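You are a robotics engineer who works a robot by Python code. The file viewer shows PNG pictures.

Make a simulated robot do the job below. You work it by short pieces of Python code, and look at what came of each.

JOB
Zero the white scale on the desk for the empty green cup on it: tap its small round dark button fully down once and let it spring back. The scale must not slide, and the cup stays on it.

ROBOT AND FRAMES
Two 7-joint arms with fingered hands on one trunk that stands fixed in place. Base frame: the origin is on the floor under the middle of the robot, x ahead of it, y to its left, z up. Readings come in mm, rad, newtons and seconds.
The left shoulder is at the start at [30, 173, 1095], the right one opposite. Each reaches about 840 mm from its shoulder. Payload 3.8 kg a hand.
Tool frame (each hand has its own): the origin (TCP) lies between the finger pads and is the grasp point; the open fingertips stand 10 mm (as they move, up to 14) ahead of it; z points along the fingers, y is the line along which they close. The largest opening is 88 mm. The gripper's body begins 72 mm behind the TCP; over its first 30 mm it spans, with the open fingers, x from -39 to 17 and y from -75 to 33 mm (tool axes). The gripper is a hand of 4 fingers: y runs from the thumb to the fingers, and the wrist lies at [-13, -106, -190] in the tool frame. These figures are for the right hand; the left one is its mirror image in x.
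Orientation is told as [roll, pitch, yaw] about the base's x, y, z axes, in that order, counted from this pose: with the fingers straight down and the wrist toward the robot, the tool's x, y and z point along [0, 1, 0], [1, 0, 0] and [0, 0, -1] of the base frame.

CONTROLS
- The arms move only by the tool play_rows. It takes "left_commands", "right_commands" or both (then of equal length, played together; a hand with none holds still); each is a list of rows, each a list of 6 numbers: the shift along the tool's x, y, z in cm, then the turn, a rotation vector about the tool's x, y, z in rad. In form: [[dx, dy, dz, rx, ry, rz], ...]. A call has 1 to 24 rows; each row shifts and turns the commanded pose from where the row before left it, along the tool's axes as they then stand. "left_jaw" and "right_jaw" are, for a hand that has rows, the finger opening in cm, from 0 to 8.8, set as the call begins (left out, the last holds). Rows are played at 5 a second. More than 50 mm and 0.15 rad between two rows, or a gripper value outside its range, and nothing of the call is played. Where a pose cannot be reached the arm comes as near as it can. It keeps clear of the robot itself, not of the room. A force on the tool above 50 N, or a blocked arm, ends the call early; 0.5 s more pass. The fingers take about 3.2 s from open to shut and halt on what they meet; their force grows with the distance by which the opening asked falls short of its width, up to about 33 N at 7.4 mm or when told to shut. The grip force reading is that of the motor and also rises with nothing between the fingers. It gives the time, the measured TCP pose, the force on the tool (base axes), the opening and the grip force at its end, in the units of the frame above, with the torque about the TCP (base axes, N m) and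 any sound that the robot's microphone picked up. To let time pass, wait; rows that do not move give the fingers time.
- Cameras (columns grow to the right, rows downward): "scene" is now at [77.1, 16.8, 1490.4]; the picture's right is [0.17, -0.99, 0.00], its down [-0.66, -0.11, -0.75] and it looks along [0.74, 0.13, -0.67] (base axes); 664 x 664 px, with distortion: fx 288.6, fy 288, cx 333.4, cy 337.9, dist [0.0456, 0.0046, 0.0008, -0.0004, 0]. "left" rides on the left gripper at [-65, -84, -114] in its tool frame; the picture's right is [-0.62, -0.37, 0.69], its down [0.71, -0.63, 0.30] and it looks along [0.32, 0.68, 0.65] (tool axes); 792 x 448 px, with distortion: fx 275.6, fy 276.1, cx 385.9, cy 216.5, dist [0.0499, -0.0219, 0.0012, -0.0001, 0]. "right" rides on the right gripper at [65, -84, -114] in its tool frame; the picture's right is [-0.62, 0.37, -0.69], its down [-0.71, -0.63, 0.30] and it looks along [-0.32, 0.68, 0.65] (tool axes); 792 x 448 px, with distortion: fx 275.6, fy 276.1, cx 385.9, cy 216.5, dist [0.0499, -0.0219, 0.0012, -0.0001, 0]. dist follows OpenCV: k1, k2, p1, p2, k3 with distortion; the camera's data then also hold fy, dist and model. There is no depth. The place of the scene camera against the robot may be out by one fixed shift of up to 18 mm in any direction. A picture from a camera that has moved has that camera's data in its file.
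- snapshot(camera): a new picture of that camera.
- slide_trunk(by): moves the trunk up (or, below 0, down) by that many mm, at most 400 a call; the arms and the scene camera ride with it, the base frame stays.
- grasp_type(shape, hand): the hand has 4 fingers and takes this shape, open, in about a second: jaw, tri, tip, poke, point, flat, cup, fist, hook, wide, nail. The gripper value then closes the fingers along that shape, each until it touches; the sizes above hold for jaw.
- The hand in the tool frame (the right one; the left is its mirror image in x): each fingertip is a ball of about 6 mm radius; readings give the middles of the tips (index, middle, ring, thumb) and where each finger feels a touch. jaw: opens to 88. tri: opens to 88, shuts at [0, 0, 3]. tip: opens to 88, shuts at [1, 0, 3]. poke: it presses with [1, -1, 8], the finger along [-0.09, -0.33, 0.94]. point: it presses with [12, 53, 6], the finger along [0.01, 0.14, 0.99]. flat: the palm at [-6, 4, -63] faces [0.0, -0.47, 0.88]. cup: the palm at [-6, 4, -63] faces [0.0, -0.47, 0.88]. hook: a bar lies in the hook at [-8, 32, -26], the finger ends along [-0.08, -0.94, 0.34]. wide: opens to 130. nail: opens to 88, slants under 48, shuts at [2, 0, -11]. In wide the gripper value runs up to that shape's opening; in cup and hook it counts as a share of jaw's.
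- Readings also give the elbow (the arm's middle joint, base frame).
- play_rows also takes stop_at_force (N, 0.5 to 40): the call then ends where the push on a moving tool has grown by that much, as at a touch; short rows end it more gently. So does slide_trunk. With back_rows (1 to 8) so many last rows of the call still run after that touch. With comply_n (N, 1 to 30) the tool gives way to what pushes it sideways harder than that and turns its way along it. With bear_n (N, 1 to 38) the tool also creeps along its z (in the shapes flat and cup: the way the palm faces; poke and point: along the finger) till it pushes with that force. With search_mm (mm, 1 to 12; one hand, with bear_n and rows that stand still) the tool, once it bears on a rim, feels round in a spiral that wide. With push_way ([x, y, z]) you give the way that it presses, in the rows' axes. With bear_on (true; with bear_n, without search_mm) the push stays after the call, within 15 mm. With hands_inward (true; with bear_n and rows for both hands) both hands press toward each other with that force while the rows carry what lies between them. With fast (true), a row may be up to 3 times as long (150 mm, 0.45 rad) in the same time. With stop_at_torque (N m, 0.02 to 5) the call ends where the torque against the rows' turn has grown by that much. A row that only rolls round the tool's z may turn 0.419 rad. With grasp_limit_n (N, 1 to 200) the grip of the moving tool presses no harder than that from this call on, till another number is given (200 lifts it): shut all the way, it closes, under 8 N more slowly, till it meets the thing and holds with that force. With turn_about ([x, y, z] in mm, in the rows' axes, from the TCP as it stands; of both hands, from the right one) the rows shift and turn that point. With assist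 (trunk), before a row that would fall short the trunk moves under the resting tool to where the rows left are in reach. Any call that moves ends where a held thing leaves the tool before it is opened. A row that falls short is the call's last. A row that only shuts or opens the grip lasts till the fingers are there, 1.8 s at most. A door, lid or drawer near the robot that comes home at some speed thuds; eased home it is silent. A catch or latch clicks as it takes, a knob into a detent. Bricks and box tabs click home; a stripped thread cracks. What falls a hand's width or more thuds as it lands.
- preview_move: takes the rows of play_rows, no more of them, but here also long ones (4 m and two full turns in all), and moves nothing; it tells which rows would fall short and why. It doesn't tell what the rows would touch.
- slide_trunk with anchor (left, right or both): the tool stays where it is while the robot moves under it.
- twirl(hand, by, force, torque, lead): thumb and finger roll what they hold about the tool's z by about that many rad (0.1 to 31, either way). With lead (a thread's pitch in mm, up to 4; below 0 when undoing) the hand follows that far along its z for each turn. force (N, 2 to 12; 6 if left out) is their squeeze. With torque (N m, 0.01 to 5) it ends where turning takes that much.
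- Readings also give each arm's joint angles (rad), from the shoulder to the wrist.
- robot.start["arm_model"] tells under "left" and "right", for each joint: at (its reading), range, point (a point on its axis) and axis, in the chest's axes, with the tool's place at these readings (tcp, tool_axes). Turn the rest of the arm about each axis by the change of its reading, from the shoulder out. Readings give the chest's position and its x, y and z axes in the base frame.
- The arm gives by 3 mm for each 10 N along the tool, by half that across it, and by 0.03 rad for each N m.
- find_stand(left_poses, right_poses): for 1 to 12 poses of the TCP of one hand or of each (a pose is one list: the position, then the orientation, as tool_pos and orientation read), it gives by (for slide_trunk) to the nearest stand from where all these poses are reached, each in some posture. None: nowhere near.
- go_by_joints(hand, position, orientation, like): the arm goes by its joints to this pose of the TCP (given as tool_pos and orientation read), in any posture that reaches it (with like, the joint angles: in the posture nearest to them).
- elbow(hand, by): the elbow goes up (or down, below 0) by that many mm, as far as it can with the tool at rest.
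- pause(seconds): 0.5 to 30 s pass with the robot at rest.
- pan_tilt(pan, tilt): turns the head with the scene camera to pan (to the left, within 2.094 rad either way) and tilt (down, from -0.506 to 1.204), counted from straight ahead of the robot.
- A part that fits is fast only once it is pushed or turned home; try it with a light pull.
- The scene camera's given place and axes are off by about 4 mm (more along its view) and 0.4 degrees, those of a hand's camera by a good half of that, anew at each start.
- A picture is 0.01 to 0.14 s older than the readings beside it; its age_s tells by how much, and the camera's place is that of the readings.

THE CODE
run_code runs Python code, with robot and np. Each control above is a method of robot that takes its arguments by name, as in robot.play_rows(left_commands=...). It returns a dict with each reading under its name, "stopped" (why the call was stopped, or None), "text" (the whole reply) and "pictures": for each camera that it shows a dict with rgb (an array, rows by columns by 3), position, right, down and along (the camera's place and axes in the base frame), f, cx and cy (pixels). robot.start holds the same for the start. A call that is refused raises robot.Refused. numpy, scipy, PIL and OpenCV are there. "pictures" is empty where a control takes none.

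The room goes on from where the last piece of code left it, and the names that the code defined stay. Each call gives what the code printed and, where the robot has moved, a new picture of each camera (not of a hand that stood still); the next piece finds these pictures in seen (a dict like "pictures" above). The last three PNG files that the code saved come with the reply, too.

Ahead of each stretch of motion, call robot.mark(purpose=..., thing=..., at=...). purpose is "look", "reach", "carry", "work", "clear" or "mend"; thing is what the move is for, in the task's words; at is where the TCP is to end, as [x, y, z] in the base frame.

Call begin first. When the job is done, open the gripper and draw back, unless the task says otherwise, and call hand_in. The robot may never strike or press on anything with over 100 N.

Request:
begin()

```text
The code runs in /workdir/runs/start0.
time: 0.0
left_tool_pos: [451.7, 296.1, 1034.1]
left_orientation: [-0.001, 0.0, 0.0]
left_contact_force: [-0.1, 0.1, -0.3]
left_ft_torque: [-0.03, -0.01, 0.0]
left_gripper_width: 87.7
left_grasp_force: 0.1
left_shape: jaw
left_fingertips: [[-4.6, 48.6, 2.1], [9.1, 50.6, 2.5], [23.4, 50.3, -0.1], [0.6, -50.6, 1.0]]
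left_joint angles: [-0.314, 0.117, -0.606, 2.117, -0.19, 0.218, -0.209]
left_elbow: [102.3, 278.9, 1393.4]
right_tool_pos: [552.3, -135.9, 1025.3]
right_orientation: [0.001, 0.002, 0.0]
right_contact_force: [-0.5, -0.4, -0.5]
right_ft_torque: [-0.02, -0.02, 0.02]
right_gripper_width: 87.8
right_grasp_force: 0.1
right_shape: jaw
right_fingertips: [[4.6, 48.8, 2.3], [-8.4, 50.0, 3.2], [-23.4, 50.1, 0.4], [-0.1, -49.9, 0.9]]
right_joint angles: [-0.101, 0.457, 0.072, 1.833, -1.108, 0.454, 0.967]
right_elbow: [201.7, -246.3, 1357.8]
trunk travel left (down, up): [-102.0, 488.0]
chest position: [0.4, -0.2, 1093.9]
chest axes: [[1.0, 0.0002, -0.0003], [-0.0002, 1.0, 0.0], [0.0003, 0.0, 1.0]]
head pan, tilt: [0.171, 0.728]
at 0 s; pictures: scene, right, left
```

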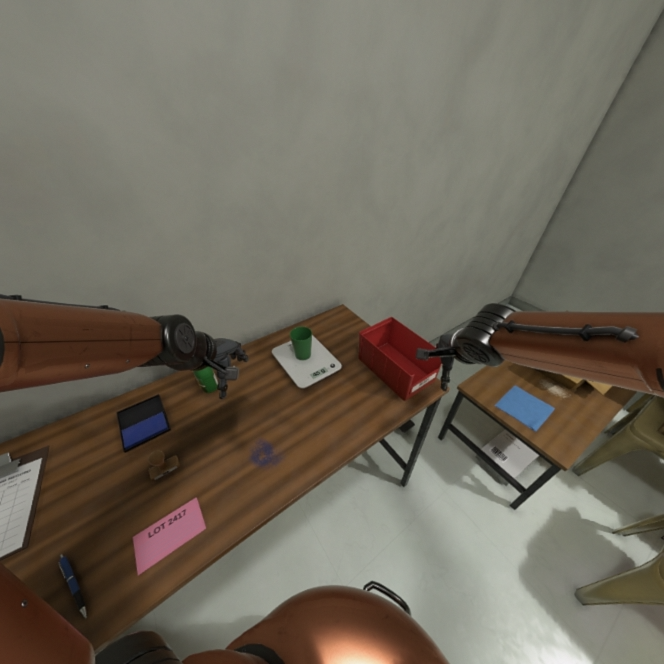

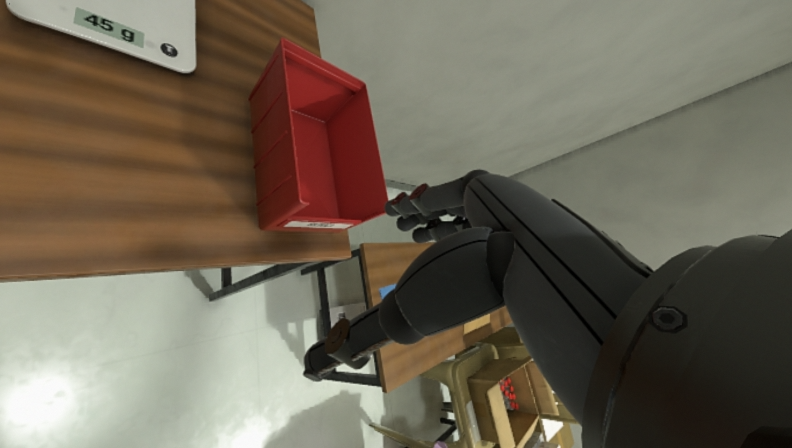

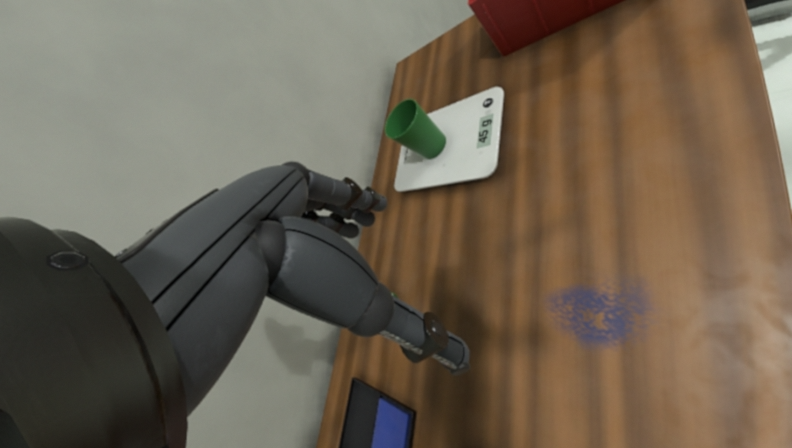

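```python
import cv2
from PIL import Image
P=robot.start['pictures']
for k,v in P.items():
    print(k,{a:(b if a!='rgb' else b.shape) for a,b in v.items()})
def crop(p,x0,y0,x1,y1,s,name):
    im=Image.fromarray(np.asarray(p['rgb']).astype(np.uint8)).crop((x0,y0,x1,y1)).resize(((x1-x0)*s,(y1-y0)*s),Image.BICUBIC)
    im.save(name)
crop(P['scene'],260,310,360,400,10,'s.png')
crop(P['right'],60,0,210,90,7,'r.png')
crop(P['left'],380,75,520,205,7,'l.png')
print(robot.start['arm_model'])
```

```text
scene {'position': array([  77.1,   16.8, 1490.4]), 'right': array([ 0.1711, -0.9853,  0.    ]), 'down': array([-0.6556, -0.1138, -0.7465]), 'along': array([ 0.7355,  0.1277, -0.6654]), 'f': 288.6, 'cx': 333.4, 'cy': 337.9, 'fy': 288.0, 'dist': array([ 0.0456,  0.0046,  0.0008, -0.0004,  0.    ]), 'model': 'radial', 'age_s': 0.026, 'rgb': (664, 664, 3)}
right {'position': array([ 468. ,  -69.3, 1140.5]), 'right': array([ 0.3676, -0.6196,  0.6934]), 'down': array([-0.6296, -0.7147, -0.3047]), 'along': array([ 0.6844, -0.3246, -0.6529]), 'f': 275.6, 'cx': 385.9, 'cy': 216.5, 'fy': 276.1, 'dist': array([ 0.0499, -0.0219,  0.0012, -0.0001,  0.    ]), 'model': 'radial', 'age_s': 0.031, 'rgb': (448, 792, 3)}
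left {'position': array([ 368.4,  230. , 1146.7]), 'right': array([-0.369 , -0.6204, -0.6922]), 'down': array([-0.6304,  0.7143, -0.3041]), 'along': array([ 0.683 ,  0.3241, -0.6546]), 'f': 275.6, 'cx': 385.9, 'cy': 216.5, 'fy': 276.1, 'dist': array([ 0.0499, -0.0219,  0.0012, -0.0001,  0.    ]), 'model': 'radial', 'age_s': 0.041, 'rgb': (448, 792, 3)}
{'left': {'at': [-0.31364, 0.11781, -0.60545, 2.11621, -0.19094, 0.21729, -0.21031], 'range': [[-2.25147, 2.25147], [-1.46608, 2.05949], [-2.56563, 2.56563], [0.03491, 2.56563], [-2.86234, 2.86234], [-2.00713, 2.00713], [-3.00197, 3.00197]], 'point': [[29.8, 119.2, -148.3], [29.7, 173.4, 0.3], [40.5, 203.0, 91.7], [99.5, 280.7, 298.3], [192.4, 298.7, 261.4], [345.5, 307.8, 129.3], [387.6, 307.8, 73.4]], 'axis': [[-0.0002, 0.3429, 0.9394], [0.3087, 0.8935, -0.3261], [-0.1115, -0.3064, -0.9454], [-0.2839, 0.9214, -0.2652], [-0.7563, -0.0452, 0.6527], [-0.1669, 0.9779, -0.1257], [-0.6021, -0.0001, 0.7984]], 'slides': [False, False, False, False, False, False, False], 'tcp': [451.5, 295.2, -60.5], 'tool_axes': [[-0.0002, 1.0, 0.0], [1.0, 0.0002, 0.0004], [0.0004, 0.0, -1.0]]}, 'right': {'at': [-0.10123, 0.45658, 0.07138, 1.83277, -1.10846, 0.45396, 0.96639], 'range': [[-2.25147, 2.25147], [-1.46608, 2.05949], [-2.56563, 2.56563], [0.03491, 2.56563], [-2.86234, 2.86234], [-2.00713, 2.00713], [-3.00197, 3.00197]], 'point': [[29.8, -119.3, -148.3], [29.7, -173.5, 0.3], [72.1, -199.2, 83.3], [202.4, -248.5, 264.4], [296.0, -220.5, 236.5], [445.8, -147.4, 121.6], [487.9, -147.4, 65.7]], 'axis': [[0.0002, 0.3429, -0.9394], [-0.1011, 0.9346, 0.3412], [0.4384, -0.266, 0.8586], [-0.1646, 0.9153, 0.3676], [0.74, 0.361, -0.5676], [-0.6571, 0.5681, -0.4954], [0.602, 0.0001, -0.7985]], 'slides': [False, False, False, False, False, False, False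], 'tcp': [551.7, -134.8, -68.2], 'tool_axes': [[-0.0002, 1.0, 0.0], [1.0, 0.0002, 0.0003], [0.0003, 0.0, -1.0]]}}
at 0 s; pictures: s.png, r.png, l.png
```

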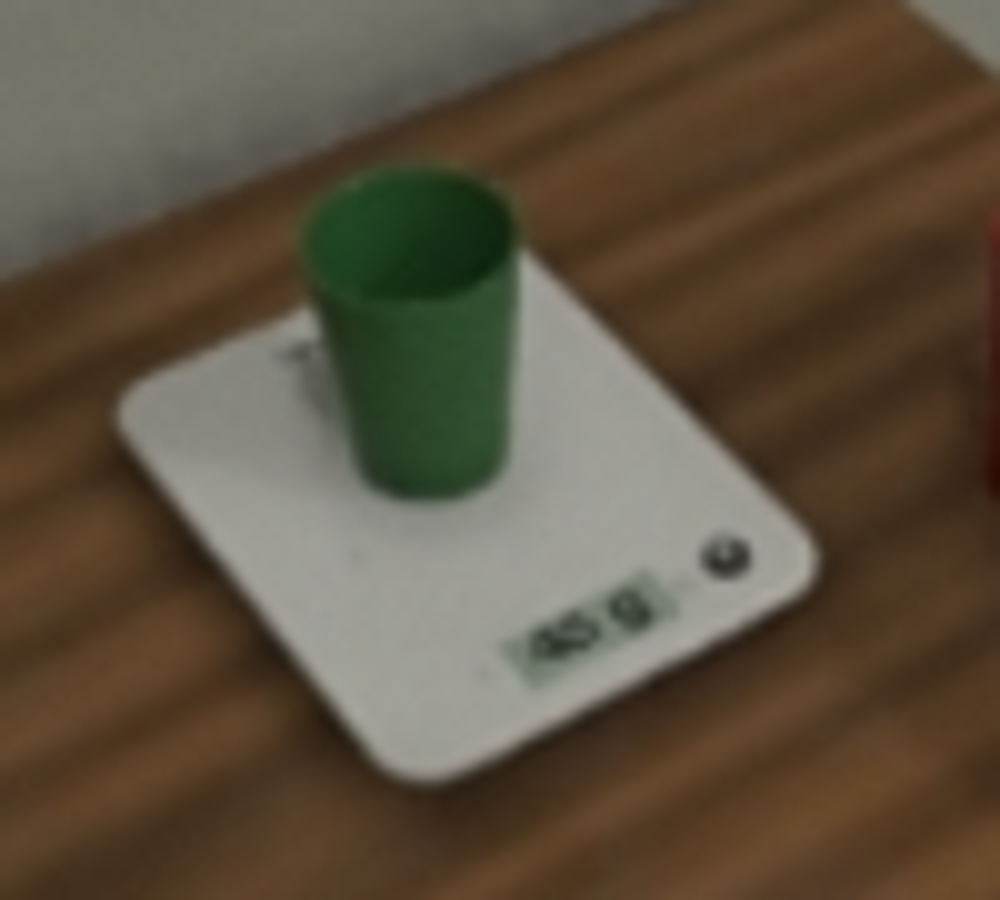

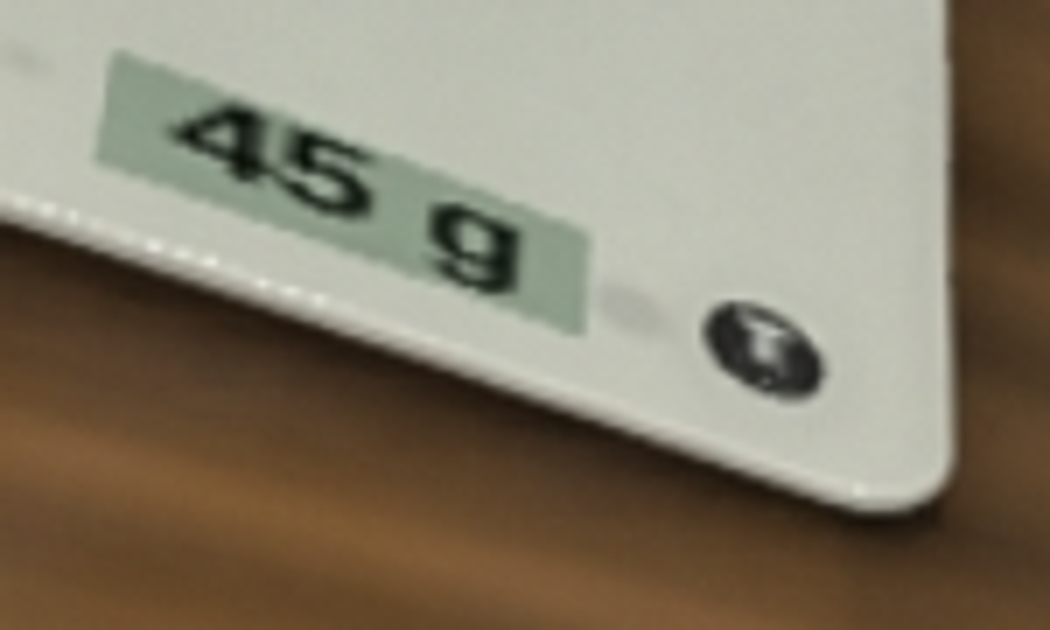

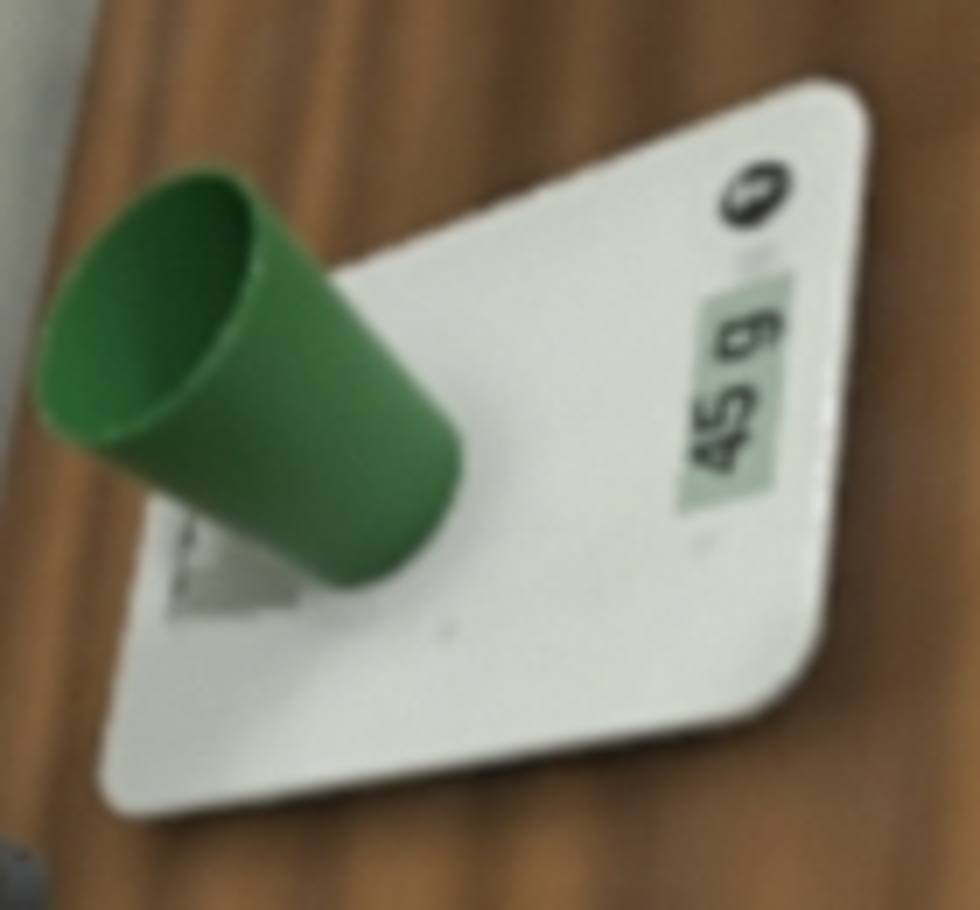

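```python
def Kof(p): return np.array([[p['f'],0,p['cx']],[0,p['fy'],p['cy']],[0,0,1.]])
def Rc(p): return np.array([p['right'],p['down'],p['along']]).T
def ray(p,uv):
    n=cv2.undistortPoints(np.array([[uv]],float),Kof(p),np.array(p['dist']))[0,0]
    d=Rc(p)@np.array([n[0],n[1],1]); return np.array(p['position'],float),d/np.linalg.norm(d)
def proj(p,X):
    X=np.atleast_2d(X); c=(X-p['position'])@Rc(p)
    return cv2.projectPoints(c,np.zeros(3),np.zeros(3),Kof(p),np.array(p['dist']))[0][:,0]
def tri(rs):
    A=np.zeros((3,3));b=np.zeros(3)
    for o,d in rs:
        M=np.eye(3)-np.outer(d,d);A+=M;b+=M@o
    X=np.linalg.solve(A,b)
    return X,[round(float(np.linalg.norm(np.cross(X-o,d))),1) for o,d in rs]
def atz(p,uv,z):
    o,d=ray(p,uv); return o+d*(z-o[2])/d[2]
S=lambda x,y:(260+x/10-.5,310+y/10-.5)
Rr=lambda x,y:(60+x/7-.5,y/7-.5)
L=lambda x,y:(380+x/7-.5,75+y/7-.5)
np.set_printoptions(precision=2,suppress=True)
pts={'btn':(S(727,557),Rr(764,351),L(756,194)),
'dTL':(S(502,642),Rr(116,48),L(676,517)),
'dBL':(S(531,691),Rr(95,161),L(772,492)),
'dTR':(S(652,571),Rr(591,230),L(702,296)),
'dBR':(S(682,616),Rr(585,339),L(794,270))}
for k,(s,r,l) in pts.items():
    print(k,tri([ray(P['right'],r),ray(P['left'],l)]),tri([ray(P['scene'],s),ray(P['right'],r),ray(P['left'],l)]))
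print('cup top',tri([ray(P['scene'],S(411,234)),ray(P['left'],L(148,305))]))
crop(P['scene'],345,305,455,410,8,'s.png')
crop(P['right'],230,20,410,250,4,'r.png')
```

```text
btn (array([748.38, 138.15, 777.16]), [0.8, 0.8]) (array([745.16, 137.39, 773.56]), [9.7, 4.1, 5.6])
dTL (array([698.66, 205.62, 775.62]), [0.5, 0.5]) (array([696.07, 204.88, 771.5 ]), [9.4, 4.2, 5.2])
dBL (array([682.01, 189.09, 775.81]), [0.6, 0.6]) (array([679.51, 189.48, 770.46]), [10.3, 4.5, 5.9])
dTR (array([738.91, 163.24, 777.67]), [0.6, 0.6]) (array([735.39, 162.1 , 773.79]), [10.7, 4.8, 5.9])
dBR (array([723.61, 147.71, 775.51]), [0.7, 0.7]) (array([720.37, 147.47, 770.86]), [10.9, 4.7, 6.3])
cup top (array([754.31, 243.74, 888.16]), [4.8, 4.8])
at 0 s; pictures: s.png, r.png
```

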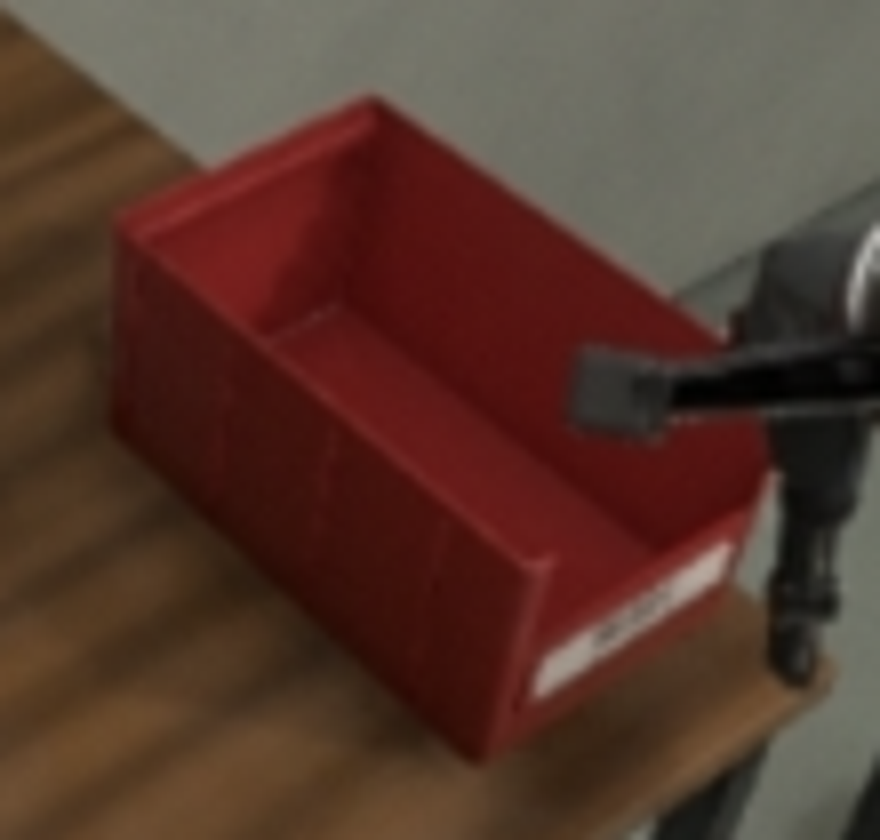

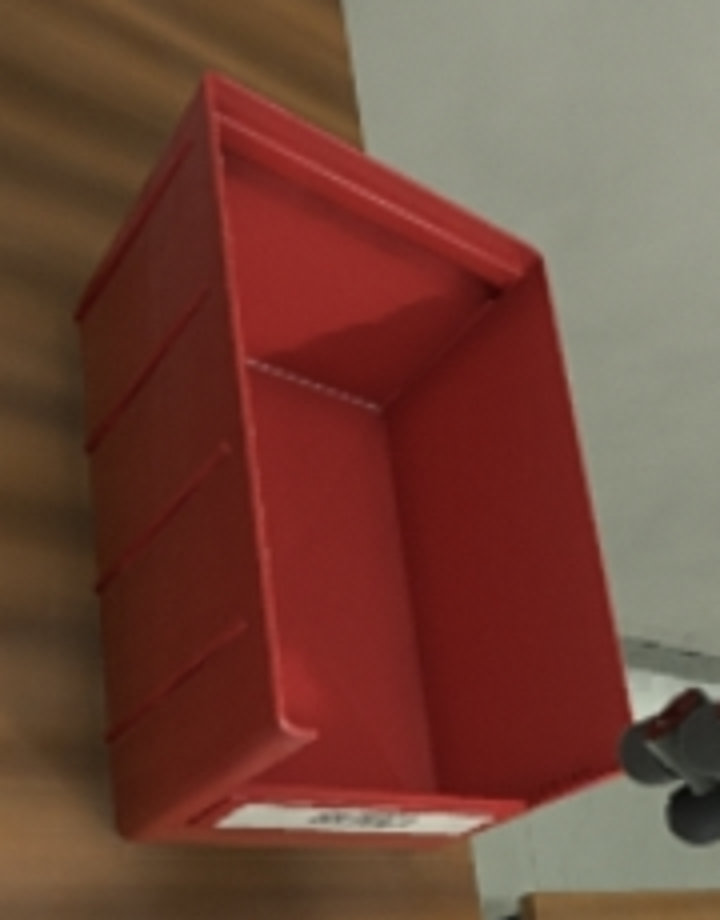

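```python
from scipy.spatial.transform import Rotation as Rot
S2=lambda x,y:(345+x/8-.5,305+y/8-.5)
R2=lambda x,y:(230+x/4-.5,20+y/4-.5)
for k,(s,r) in {'farL top':(S2(118,216),R2(207,72)),'farR top':(S2(372,95),R2(541,253)),'nearL top':(S2(530,565),R2(285,728)),'nearL bot':(S2(480,765),R2(120,835)),'farL bot':(S2(112,430),R2(77,318))}.items():
    print(k,tri([ray(P['scene'],s),ray(P['right'],r)]))
B=np.array([748.4,138.2,777.2])
for q in [(702,325),(740,301),(826,370),(790,402)]:
    print(atz(P['right'],Rr(*q),777)-B)
for q in [(205,168),(36,380),(95,445),(260,260)]:
    print('rim',atz(P['left'],L(*q),885))
for q in [(462,460),(420,550),(345,588)]:
    print('base',atz(P['left'],L(*q),776))
for q in [(850,90),(795,695),(110,808)]:
    print('scale',atz(P['left'],L(*q),776))
R0=np.array([[0,1,0],[1,0,0],[0,0,-1.]]).T
def Rof(o): return Rot.from_euler('xyz',o).as_matrix()@R0
def ori(R): return Rot.from_matrix(R@R0.T).as_euler('xyz')
fl=np.array([0.09,-0.33,0.94]); fl/=np.linalg.norm(fl)
tipL=np.array([-1,-1,8.])
d0=R0@fl
ax=np.cross(d0,[0,0,-1]); Ral=Rot.from_rotvec(ax/np.linalg.norm(ax)*np.arcsin(np.linalg.norm(ax))).as_matrix()
for yaw in [-0.4,-0.2,0,0.2,0.4,0.6]:
    R=Rot.from_euler('z',yaw).as_matrix()@Ral@R0
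    T=B-R@tipL
    print(yaw,ori(R),T,'cam',T+R@[-65,-84,-114],'wrist',T+R@[13,-106,-190])
    print(robot.find_stand(left_poses=[list(T+[0,0,-8])+list(ori(R)),list(T+[0,0,60])+list(ori(R))])['text'])
```

```text
farL top (array([788.66,  54.8 , 892.74]), [4.3, 4.3])
farR top (array([853.06, -41.5 , 914.22]), [2.0, 2.0])
nearL top (array([ 693.32, -110.24,  820.34]), [5.6, 5.6])
nearL bot (array([ 680.7 , -107.58,  710.78]), [6.7, 6.7])
farL bot (array([804.79,  52.88, 754.68]), [4.7, 4.7])
[-6.76  6.12 -0.2 ]
[ 3.14  8.59 -0.2 ]
[ 6.46 -6.03 -0.2 ]
[-4.63 -9.67 -0.2 ]
rim [781.72 216.43 885.  ]
rim [785.18 277.52 885.  ]
rim [748.61 277.16 885.  ]
rim [742.   223.89 885.  ]
base [768.5  226.98 776.  ]
base [758.05 250.79 776.  ]
base [770.72 271.47 776.  ]
scale [749.79 109.05 776.  ]
scale [638.48 219.33 776.  ]
scale [786.22 363.95 776.  ]
-0.4 [-0.1  -0.34 -0.38] [747.53 140.45 784.96] cam [617.23 135.   870.22] wrist [608.89 229.92 927.36]
by: -100.0
-0.2 [-0.1  -0.34 -0.18] [747.1  140.23 784.96] cam [620.48 109.01 870.22] wrist [593.45 200.37 927.36]
by: -100.0
0 [-0.1  -0.34  0.02] [746.72 139.93 784.96] cam [628.83  84.17 870.22] wrist [584.19 168.35 927.36]
by: -100.0
0.2 [-0.1  -0.34  0.22] [746.41 139.56 784.96] cam [641.95  61.5  870.22] wrist [581.47 135.12 927.36]
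by: -100.0
0.4 [-0.1  -0.34  0.42] [746.18 139.14 784.96] cam [659.31  41.88 870.22] wrist [585.41 102.02 927.36]
by: -100.0
0.6 [-0.1  -0.34  0.62] [746.04 138.68 784.96] cam [680.22  26.1  870.22] wrist [595.84  70.36 927.36]
by: -100.0
at 0 s; pictures: scene
```

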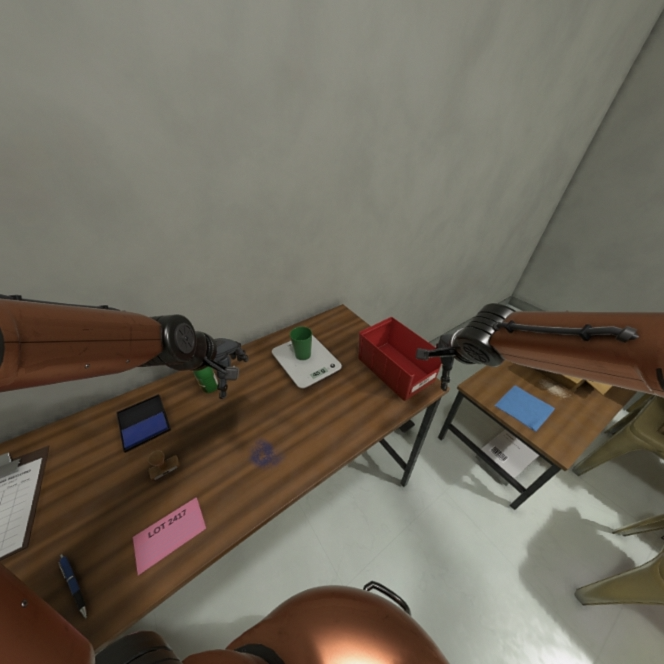

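```python
def rows_between(T0,Ra,poses):
    rows=[]
    for T1,Rb in poses:
        rows.append(list(Ra.T@(T1-T0)/10)+list(Rot.from_matrix(Ra.T@Rb).as_rotvec()))
        T0,Ra=T1,Rb
    return [[float(x) for x in r] for r in rows]
T0=np.array(robot.start['left_tool_pos']);Rs=Rof(robot.start['left_orientation'])
for pitch in [-0.34,-0.45,-0.55]:
  for yaw in [-0.2,0]:
    R=Rof([-0.1,pitch,yaw]);T=B-R@tipL
    r=robot.preview_move(left_commands=rows_between(T0,Rs,[(T+[-60,0,130],R),(T+[0,0,40],R),(T+[0,0,-8],R)]))
    print(pitch,yaw,r['text'])
    print(robot.find_stand(left_poses=[list(T+[0,0,-8])+list(ori(R)),list(T+[0,0,60])+list(ori(R))])['text'])
```

```text
-0.34 -0.2 every row is in reach
left fingertips at the last pose, as now bent (base frame): [[792.0, 125.0, 792.0], [796.0, 139.0, 790.0], [799.0, 153.0, 791.0], [701.0, 149.0, 759.0]]
by: -100.0
-0.34 0 every row is in reach
left fingertips at the last pose, as now bent (base frame): [[793.0, 134.0, 792.0], [795.0, 148.0, 790.0], [795.0, 162.0, 791.0], [700.0, 139.0, 759.0]]
by: -100.0
-0.45 -0.2 every row is in reach
left fingertips at the last pose, as now bent (base frame): [[789.0, 126.0, 796.0], [794.0, 139.0, 795.0], [796.0, 153.0, 796.0], [703.0, 149.0, 754.0]]
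by: -100.0
-0.45 0 every row is in reach
left fingertips at the last pose, as now bent (base frame): [[791.0, 134.0, 796.0], [793.0, 148.0, 795.0], [792.0, 162.0, 796.0], [701.0, 139.0, 754.0]]
by: -100.0
-0.55 -0.2 every row is in reach
left fingertips at the last pose, as now bent (base frame): [[786.0, 127.0, 800.0], [791.0, 140.0, 799.0], [793.0, 154.0, 800.0], [704.0, 148.0, 749.0]]
by: -100.0
-0.55 0 every row is in reach
left fingertips at the last pose, as now bent (base frame): [[788.0, 134.0, 800.0], [790.0, 148.0, 799.0], [789.0, 162.0, 800.0], [703.0, 139.0, 749.0]]
by: -100.0
at 0 s; pictures: scene
```

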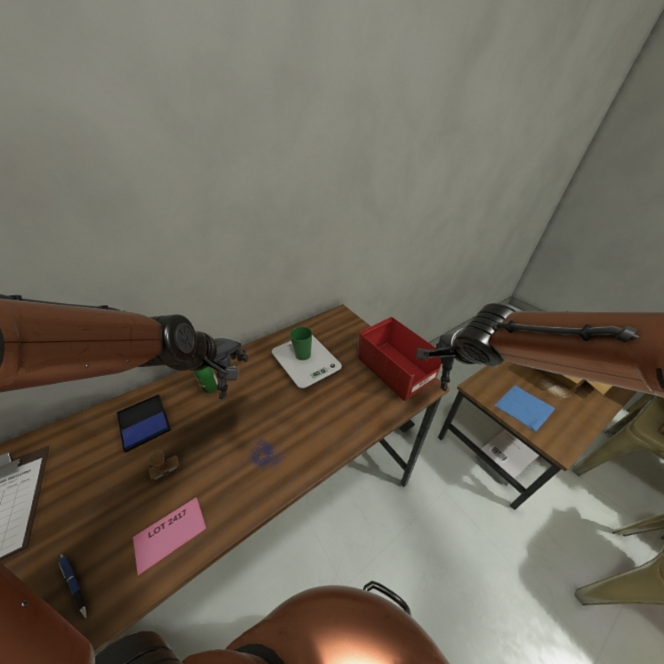

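```python
Rp=Rot.from_euler('z',-0.1).as_matrix()@Ral@R0
Th=B-Rp@tipL+[0,0,35]
robot.mark(purpose="reach",thing="the scale's small round dark button",at=[float(x) for x in Th])
r=robot.grasp_type(shape='poke',hand='left'); print(r['text'])
T0=np.array(r['left_tool_pos']);Rs=Rof(r['left_orientation'])
C=Th+[-45,10,130]
N=14
rv=Rot.from_matrix(Rs.T@Rp).as_rotvec()
poses=[]
for i in range(1,N+1):
    u=i/N; s=u*u*(3-2*u)*0.6+0.4*u
    poses.append(((1-s)**2*T0+2*s*(1-s)*C+s*s*Th, Rs@Rot.from_rotvec(rv*min(1,s/0.85)).as_matrix()))
rows=rows_between(T0,Rs,poses)
print(np.linalg.norm(np.array(rows)[:,:3],axis=1))
pv=robot.preview_move(left_commands=rows); print(pv['text'])
if 'every row is in reach' in pv['text']:
    r=robot.play_rows(left_commands=rows); print(r['text']); print(Th,ori(Rp))
```

```text
time: 1.6
left_tool_pos: [451.7, 296.0, 1034.1]
left_orientation: [-0.001, 0.0, 0.0]
left_contact_force: [-0.5, 0.6, 0.6]
left_ft_torque: [0.0, 0.0, 0.01]
left_gripper_width: 0.0
left_grasp_force: 0.1
left_shape: poke
left_fingertips: [[-1.2, 3.9, 4.4], [7.5, -3.6, -34.9], [20.5, -5.1, -40.8], [-10.7, 1.0, -31.2]]
left_joint angles: [-0.314, 0.117, -0.606, 2.117, -0.19, 0.216, -0.209]
left_elbow: [102.3, 278.9, 1393.4]
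right_tool_pos: [552.2, -136.0, 1025.3]
right_orientation: [0.001, 0.002, 0.0]
right_contact_force: [-0.7, 0.2, 0.3]
right_ft_torque: [0.01, -0.02, 0.0]
right_gripper_width: 87.6
right_grasp_force: 0.0
right_shape: jaw
right_fingertips: [[4.6, 48.8, 2.3], [-8.4, 50.0, 3.2], [-23.4, 50.1, 0.4], [-0.1, -49.9, 0.9]]
right_joint angles: [-0.101, 0.457, 0.072, 1.833, -1.108, 0.454, 0.967]
right_elbow: [201.7, -246.3, 1357.8]
trunk travel left (down, up): [-102.0, 488.0]
chest position: [0.4, -0.3, 1093.9]
chest axes: [[1.0, 0.0, -0.0002], [0.0, 1.0, 0.0], [0.0002, 0.0, 1.0]]
head pan, tilt: [0.171, 0.728]
[2.22 3.05 3.63 3.97 4.09 4.03 3.82 3.51 3.14 2.74 2.34 1.92 1.5  1.03]
every row is in reach
left fingertips at the last pose, as now bent (base frame): [[752.0, 137.0, 817.0], [734.0, 151.0, 851.0], [731.0, 166.0, 854.0], [737.0, 133.0, 850.0]]
time: 5.0
left_tool_pos: [748.3, 140.6, 817.8]
left_orientation: [-0.092, -0.332, -0.085]
left_contact_force: [-0.9, -0.3, -0.1]
left_ft_torque: [-0.01, 0.0, 0.02]
left_gripper_width: 0.0
left_grasp_force: 0.0
left_shape: poke
left_fingertips: [[-2.3, 0.6, 2.5], [6.8, -3.1, -39.6], [20.8, -5.8, -45.8], [-4.0, -3.1, -34.4]]
left_joint angles: [0.113, 1.288, 0.03, 1.03, -0.117, -0.141, -0.248]
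left_elbow: [349.4, 224.0, 1137.3]
right_tool_pos: [552.0, -136.0, 1025.5]
right_orientation: [0.001, 0.002, 0.0]
right_contact_force: [0.1, 0.2, -0.1]
right_ft_torque: [0.03, 0.04, 0.02]
right_gripper_width: 87.6
right_grasp_force: 0.1
right_shape: jaw
right_fingertips: [[4.6, 48.8, 2.3], [-8.4, 50.0, 3.2], [-23.4, 50.1, 0.4], [-0.1, -49.9, 0.9]]
right_joint angles: [-0.101, 0.456, 0.072, 1.833, -1.108, 0.454, 0.965]
right_elbow: [201.7, -246.3, 1357.8]
left joints allow a turn about the tool's z of: [0.698, -0.524]
trunk travel left (down, up): [-102.0, 488.0]
chest position: [0.4, -0.3, 1093.9]
chest axes: [[1.0, 0.0, -0.0003], [0.0, 1.0, 0.0], [0.0003, 0.0, 1.0]]
head pan, tilt: [0.171, 0.728]
[746.9  140.09 819.96] [-0.1  -0.34 -0.08]
at 5 s; pictures: scene, left
```

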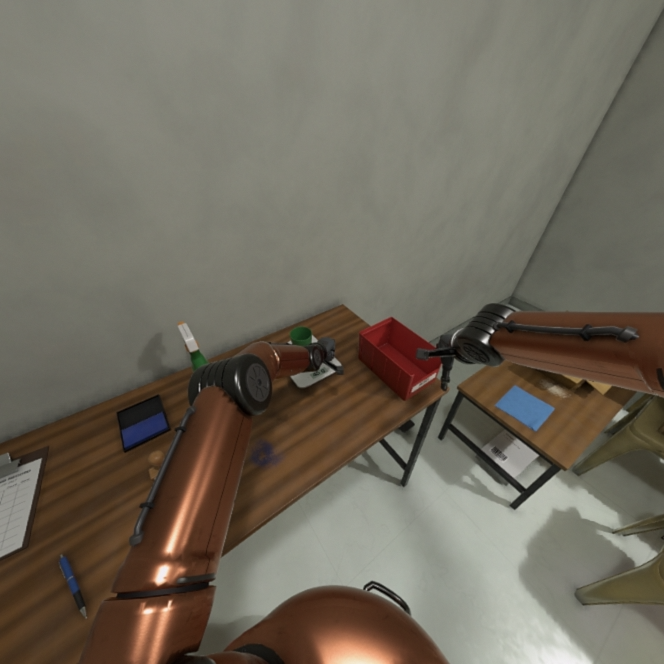

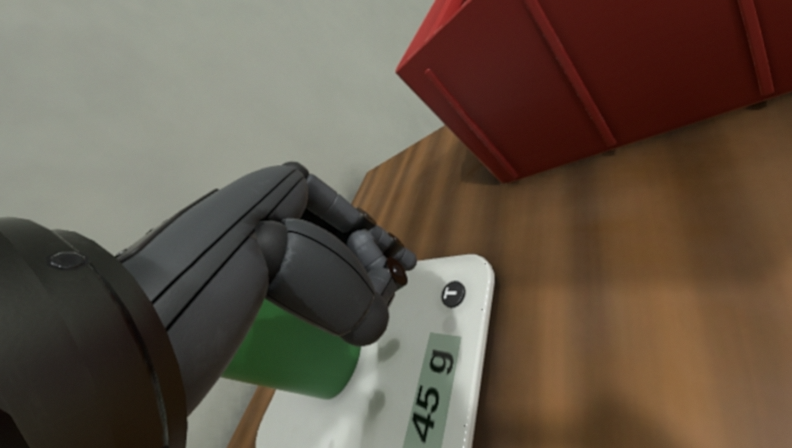

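```python
sl=robot.snapshot(camera='left'); sr=robot.snapshot(camera='right')
print(sl['text'])
pl=sl['pictures']['left']; pr=sr['pictures']['right']
Tn=np.array(r['left_tool_pos']);Rn=Rof(r['left_orientation'])
ft=Tn+Rn@np.array(r['left_fingertips'][0])
print('tip centre',ft,proj(pl,ft),proj(pr,ft),'B',proj(pl,B),proj(pr,B), pl['position'], seen['left']['position'])
def btn(p,uv,w=20):
    x0,y0=int(uv[0]-w),int(uv[1]-w)
    g=cv2.cvtColor(np.asarray(p['rgb']).astype(np.uint8),cv2.COLOR_RGB2GRAY)[y0:y0+2*w,x0:x0+2*w]
    g=cv2.resize(g,None,fx=8,fy=8,interpolation=cv2.INTER_CUBIC)
    m=(g<105).astype(np.uint8)
    cs,_=cv2.findContours(m,cv2.RETR_EXTERNAL,cv2.CHAIN_APPROX_NONE)
    c=min([c for c in cs if len(c)>50],key=lambda c:np.linalg.norm(c[:,0].mean(0)-8*w))
    return (c[:,0]+.5)/8-.5+[x0,y0]
cl=btn(pl,(453,293)); cr=btn(pr,(169,50),14); cl0=btn(P['left'],(488,102),10)
E=[cv2.fitEllipse(c.astype(np.float32)) for c in (cl,cr,cl0)]
print(E)
print(tri([ray(pl,E[0][0]),ray(pr,E[1][0]),ray(P['left'],E[2][0])]),tri([ray(pl,E[0][0]),ray(P['left'],E[2][0])]))
for z in [774,777,780]:
    W=np.array([atz(pl,q,z) for q in cl[::5]]); print(z,cv2.fitEllipse(W[:,:2].astype(np.float32)))
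crop(pl,360,220,500,350,7,'l.png'); crop(pr,120,0,240,90,8,'r.png')
```

```text
taken
tip centre [749.39 137.98 815.84] [[407.29 266.94]] [[176.18  26.58]] B [[450.61 298.6 ]] [[169.09  49.05]] [625.2  96.5 905.3] [625.2  96.5 905.3]
[((452.61785888671875, 294.1807556152344), (22.763662338256836, 27.991254806518555), 30.337703704833984), ((168.52403259277344, 49.299232482910156), (10.759960174560547, 18.92559051513672), 122.13458251953125), ((487.6280212402344, 102.51420593261719), (6.137112617492676, 10.114243507385254), 42.29776382446289)]
(array([749.11, 137.5 , 776.72]), [2.1, 1.5, 0.9]) (array([754.61, 137.15, 771.88]), [0.3, 0.3])
774 ((753.482421875, 136.7070770263672), (17.611845016479492, 19.29049301147461), 110.98602294921875)
777 ((750.5513916015625, 135.7884063720703), (17.209440231323242, 18.8497314453125), 110.98609924316406)
780 ((747.6203002929688, 134.86973571777344), (16.807037353515625, 18.40896987915039), 110.98613739013672)
at 5 s; pictures: l.png, r.png
```

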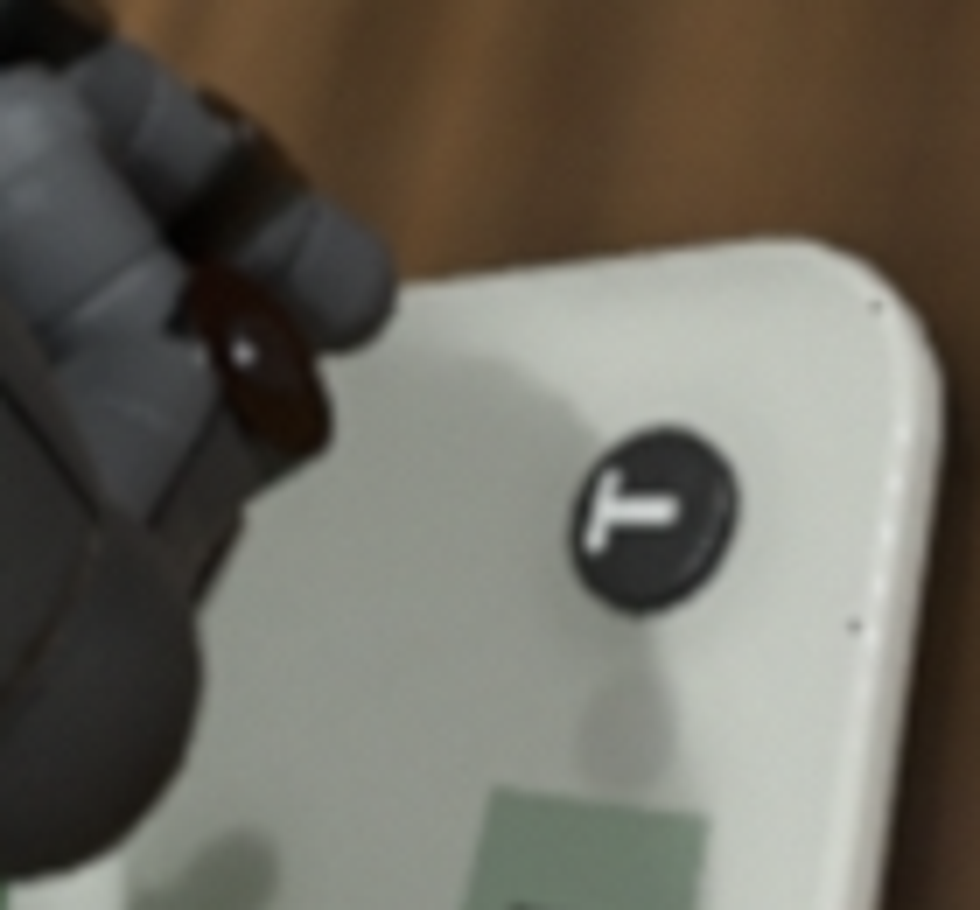

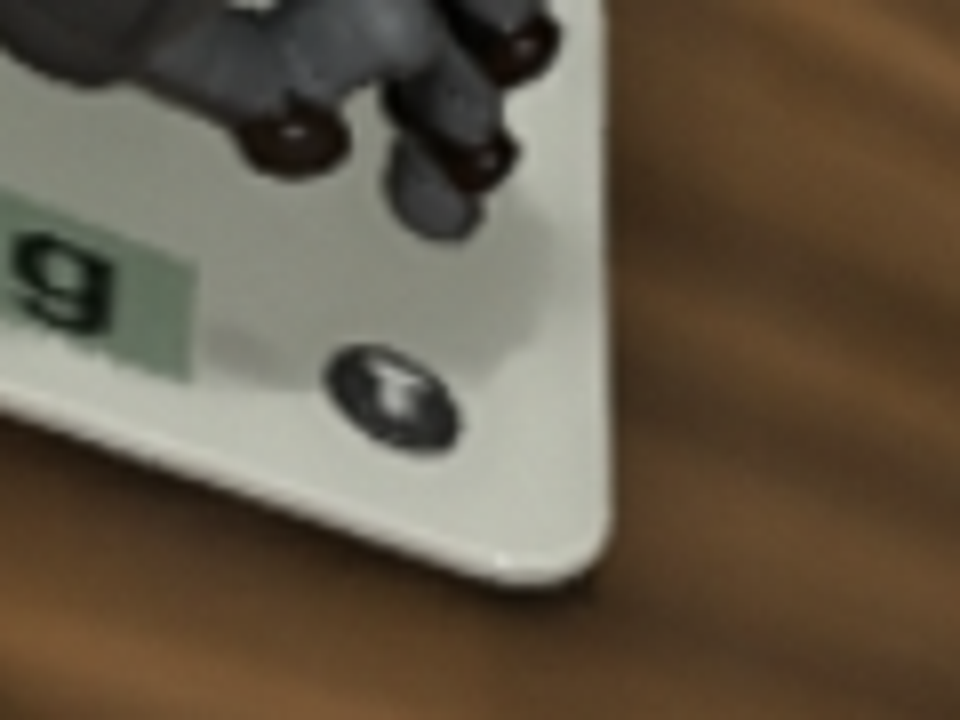

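```python
F,e=tri([ray(pl,(360+340/7-.5,220+293/7-.5)),ray(pr,(120+435/8-.5,198/8-.5))]);print(F,e)
Bt,e=tri([ray(pl,(360+649/7-.5,220+516/7-.5)),ray(pr,(120+393/8-.5,394/8-.5))]);print(Bt,e, Bt-F)
```

```text
[738.9  132.57 826.55] [1.3, 1.3]
[739.19 131.94 788.9 ] [0.0, 0.0] [  0.29  -0.63 -37.65]
at 5 s; pictures: none, as the robot has not moved
```

```python
robot.mark(purpose="work",thing="the scale's small round dark button",at=[748.5,140.0,782.0])
steps=[[0.06,-0.12,-5]]*5+[[0,0,-3]]+[[0,0,-1.6]]*11+[[0,0,12],[0,0,14],[0,0,10]]
rows=[[float(x) for x in Rp.T@np.array(s)/10]+[0,0,0] for s in steps]
r=robot.play_rows(left_commands=rows,stop_at_force=7,back_rows=3); print(r['text'])
```

```text
time: 10.3
left_tool_pos: [749.3, 138.8, 810.9]
left_orientation: [-0.092, -0.334, -0.085]
left_contact_force: [-0.2, 0.4, 0.3]
left_ft_torque: [-0.02, 0.02, 0.05]
left_gripper_width: 0.0
left_grasp_force: 0.0
left_shape: poke
left_fingertips: [[-2.3, 0.6, 2.5], [6.8, -3.1, -39.6], [20.8, -5.8, -45.8], [-4.0, -3.1, -34.4]]
left_joint angles: [0.117, 1.311, 0.031, 1.014, -0.122, -0.148, -0.246]
left_elbow: [348.4, 225.5, 1127.7]
right_tool_pos: [552.1, -136.0, 1025.4]
right_orientation: [0.001, 0.002, 0.0]
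right_contact_force: [-0.4, 0.0, 0.3]
right_ft_torque: [-0.01, 0.04, 0.02]
right_gripper_width: 87.6
right_grasp_force: 0.1
right_shape: jaw
right_fingertips: [[4.6, 48.8, 2.3], [-8.4, 50.0, 3.2], [-23.4, 50.1, 0.4], [-0.1, -49.9, 0.9]]
right_joint angles: [-0.101, 0.456, 0.072, 1.833, -1.108, 0.454, 0.965]
right_elbow: [201.7, -246.3, 1357.8]
left joints allow a turn about the tool's z of: [0.698, -0.524]
trunk travel left (down, up): [-102.0, 488.0]
chest position: [0.4, -0.3, 1093.9]
chest axes: [[1.0, 0.0, -0.0003], [0.0, 1.0, 0.0], [0.0003, 0.0, 1.0]]
head pan, tilt: [0.171, 0.728]
heard: click
at 10 s; pictures: scene, left
```

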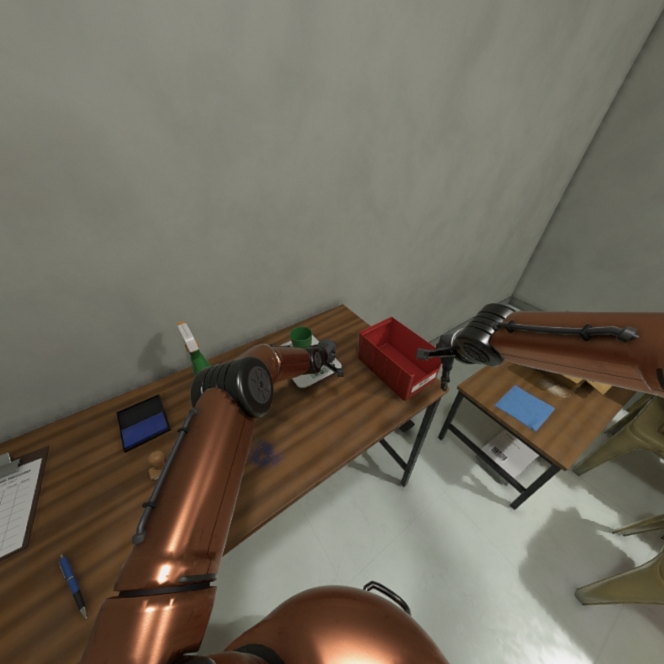

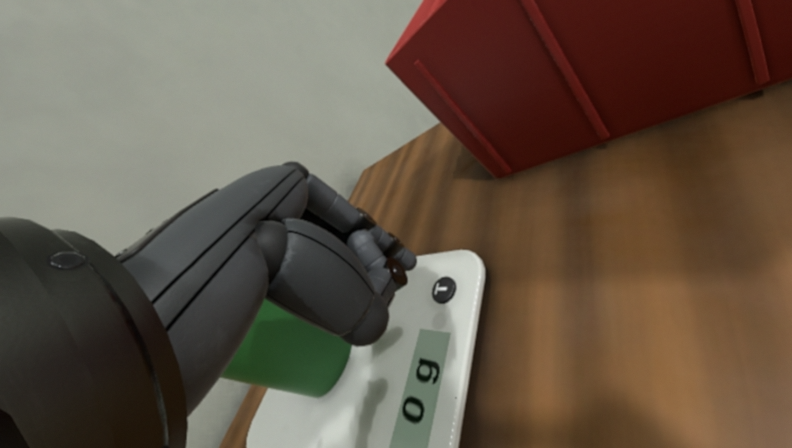

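```python
T0=np.array(r['left_tool_pos']);Rs=Rof(r['left_orientation'])
Te=np.array([590,185,985.]); C=T0+[-25,0,120]
robot.mark(purpose="clear",thing="the white scale",at=[float(x) for x in Te])
N=9;poses=[]
for i in range(1,N+1):
    u=i/N; s=u*u*(3-2*u)*0.6+0.4*u
    poses.append(((1-s)**2*T0+2*s*(1-s)*C+s*s*Te,Rs))
r=robot.play_rows(left_commands=rows_between(T0,Rs,poses)); print(r['stopped'])
r=robot.grasp_type(shape='jaw',hand='left'); print(r['text'])
pr2=robot.snapshot(camera='right')['pictures']['right']
for p in (P['right'],pr,pr2):
    e=cv2.fitEllipse(btn(p,(169,50),14).astype(np.float32)); print(e,atz(p,e[0],777))
crop(pr2,0,0,240,100,4,'r.png')
```

```text
None
time: 13.3
left_tool_pos: [585.2, 185.2, 982.5]
left_orientation: [-0.094, -0.334, -0.084]
left_contact_force: [0.8, 0.4, -0.1]
left_ft_torque: [-0.03, -0.01, -0.03]
left_gripper_width: 79.4
left_grasp_force: 0.0
left_shape: jaw
left_fingertips: [[-4.0, 45.7, 3.7], [8.9, 42.9, 4.0], [23.1, 43.4, 2.1], [0.3, -46.3, 1.5]]
left_joint angles: [0.096, 0.52, -0.01, 1.967, -0.115, -0.312, -0.227]
left_elbow: [219.0, 282.0, 1329.8]
right_tool_pos: [552.1, -135.9, 1025.5]
right_orientation: [0.001, 0.002, 0.0]
right_contact_force: [0.2, 0.5, 0.5]
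right_ft_torque: [0.03, -0.01, 0.01]
right_gripper_width: 87.6
right_grasp_force: 0.0
right_shape: jaw
right_fingertips: [[4.6, 48.8, 2.3], [-8.4, 50.0, 3.2], [-23.4, 50.1, 0.4], [-0.1, -49.9, 0.9]]
right_joint angles: [-0.101, 0.456, 0.072, 1.833, -1.108, 0.454, 0.965]
right_elbow: [202.2, -248.5, 1359.8]
trunk travel left (down, up): [-102.0, 488.0]
chest position: [0.4, -0.3, 1093.9]
chest axes: [[1.0, 0.0, -0.0003], [0.0, 1.0, 0.0], [0.0003, 0.0, 1.0]]
head pan, tilt: [0.171, 0.728]
((168.55796813964844, 49.71485900878906), (10.246463775634766, 18.494991302490234), 121.01322937011719) [747.4  137.72 777.  ]
((168.52403259277344, 49.299232482910156), (10.759960174560547, 18.92559051513672), 122.13458251953125) [747.64 138.15 777.  ]
((168.7283935546875, 49.70240783691406), (9.668193817138672, 18.130617141723633), 120.12246704101562) [747.37 137.75 777.  ]
at 13 s; pictures: scene, left, r.png
```

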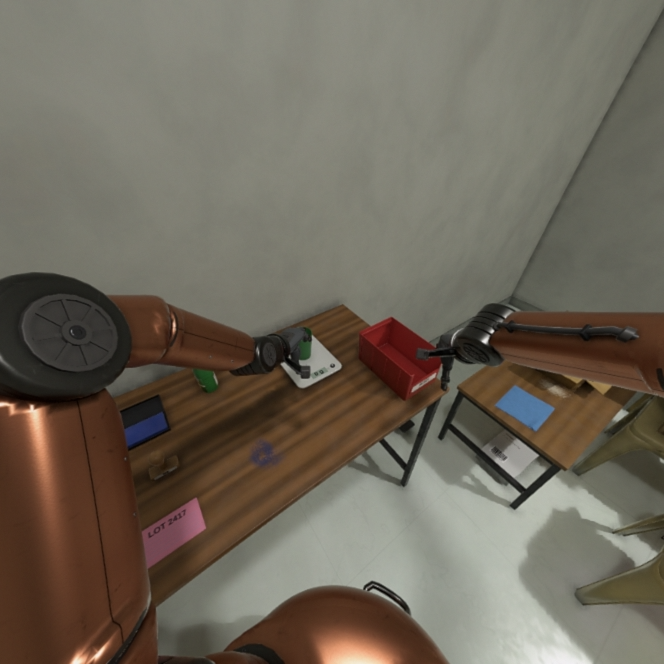

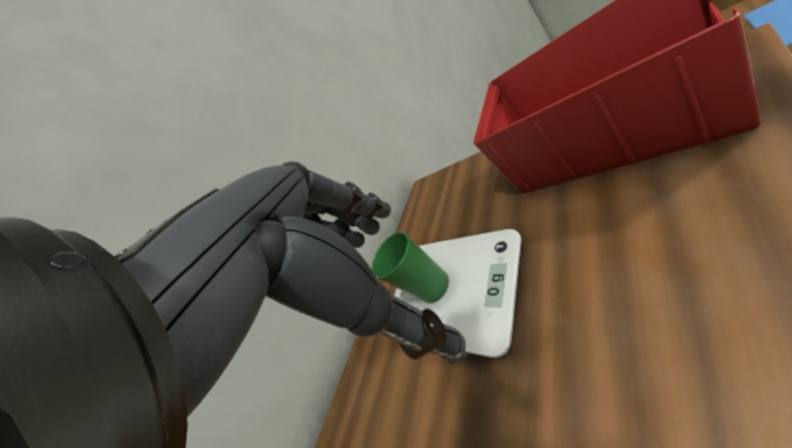

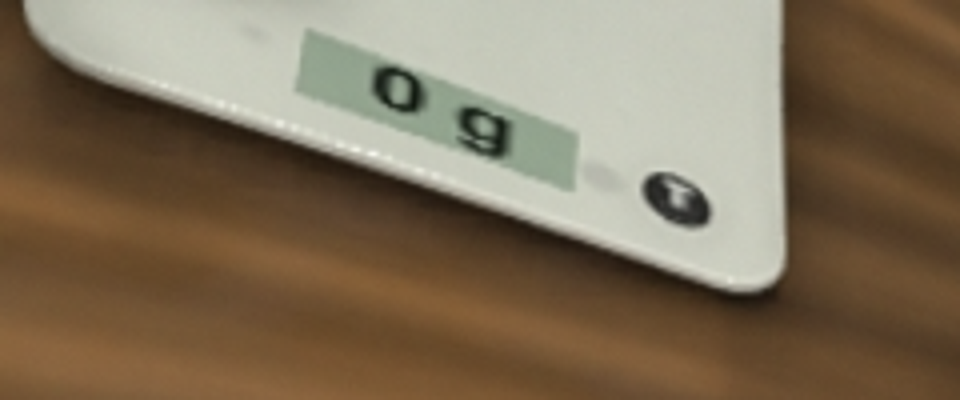

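Request:
hand_in()

```text
Handed in.
```

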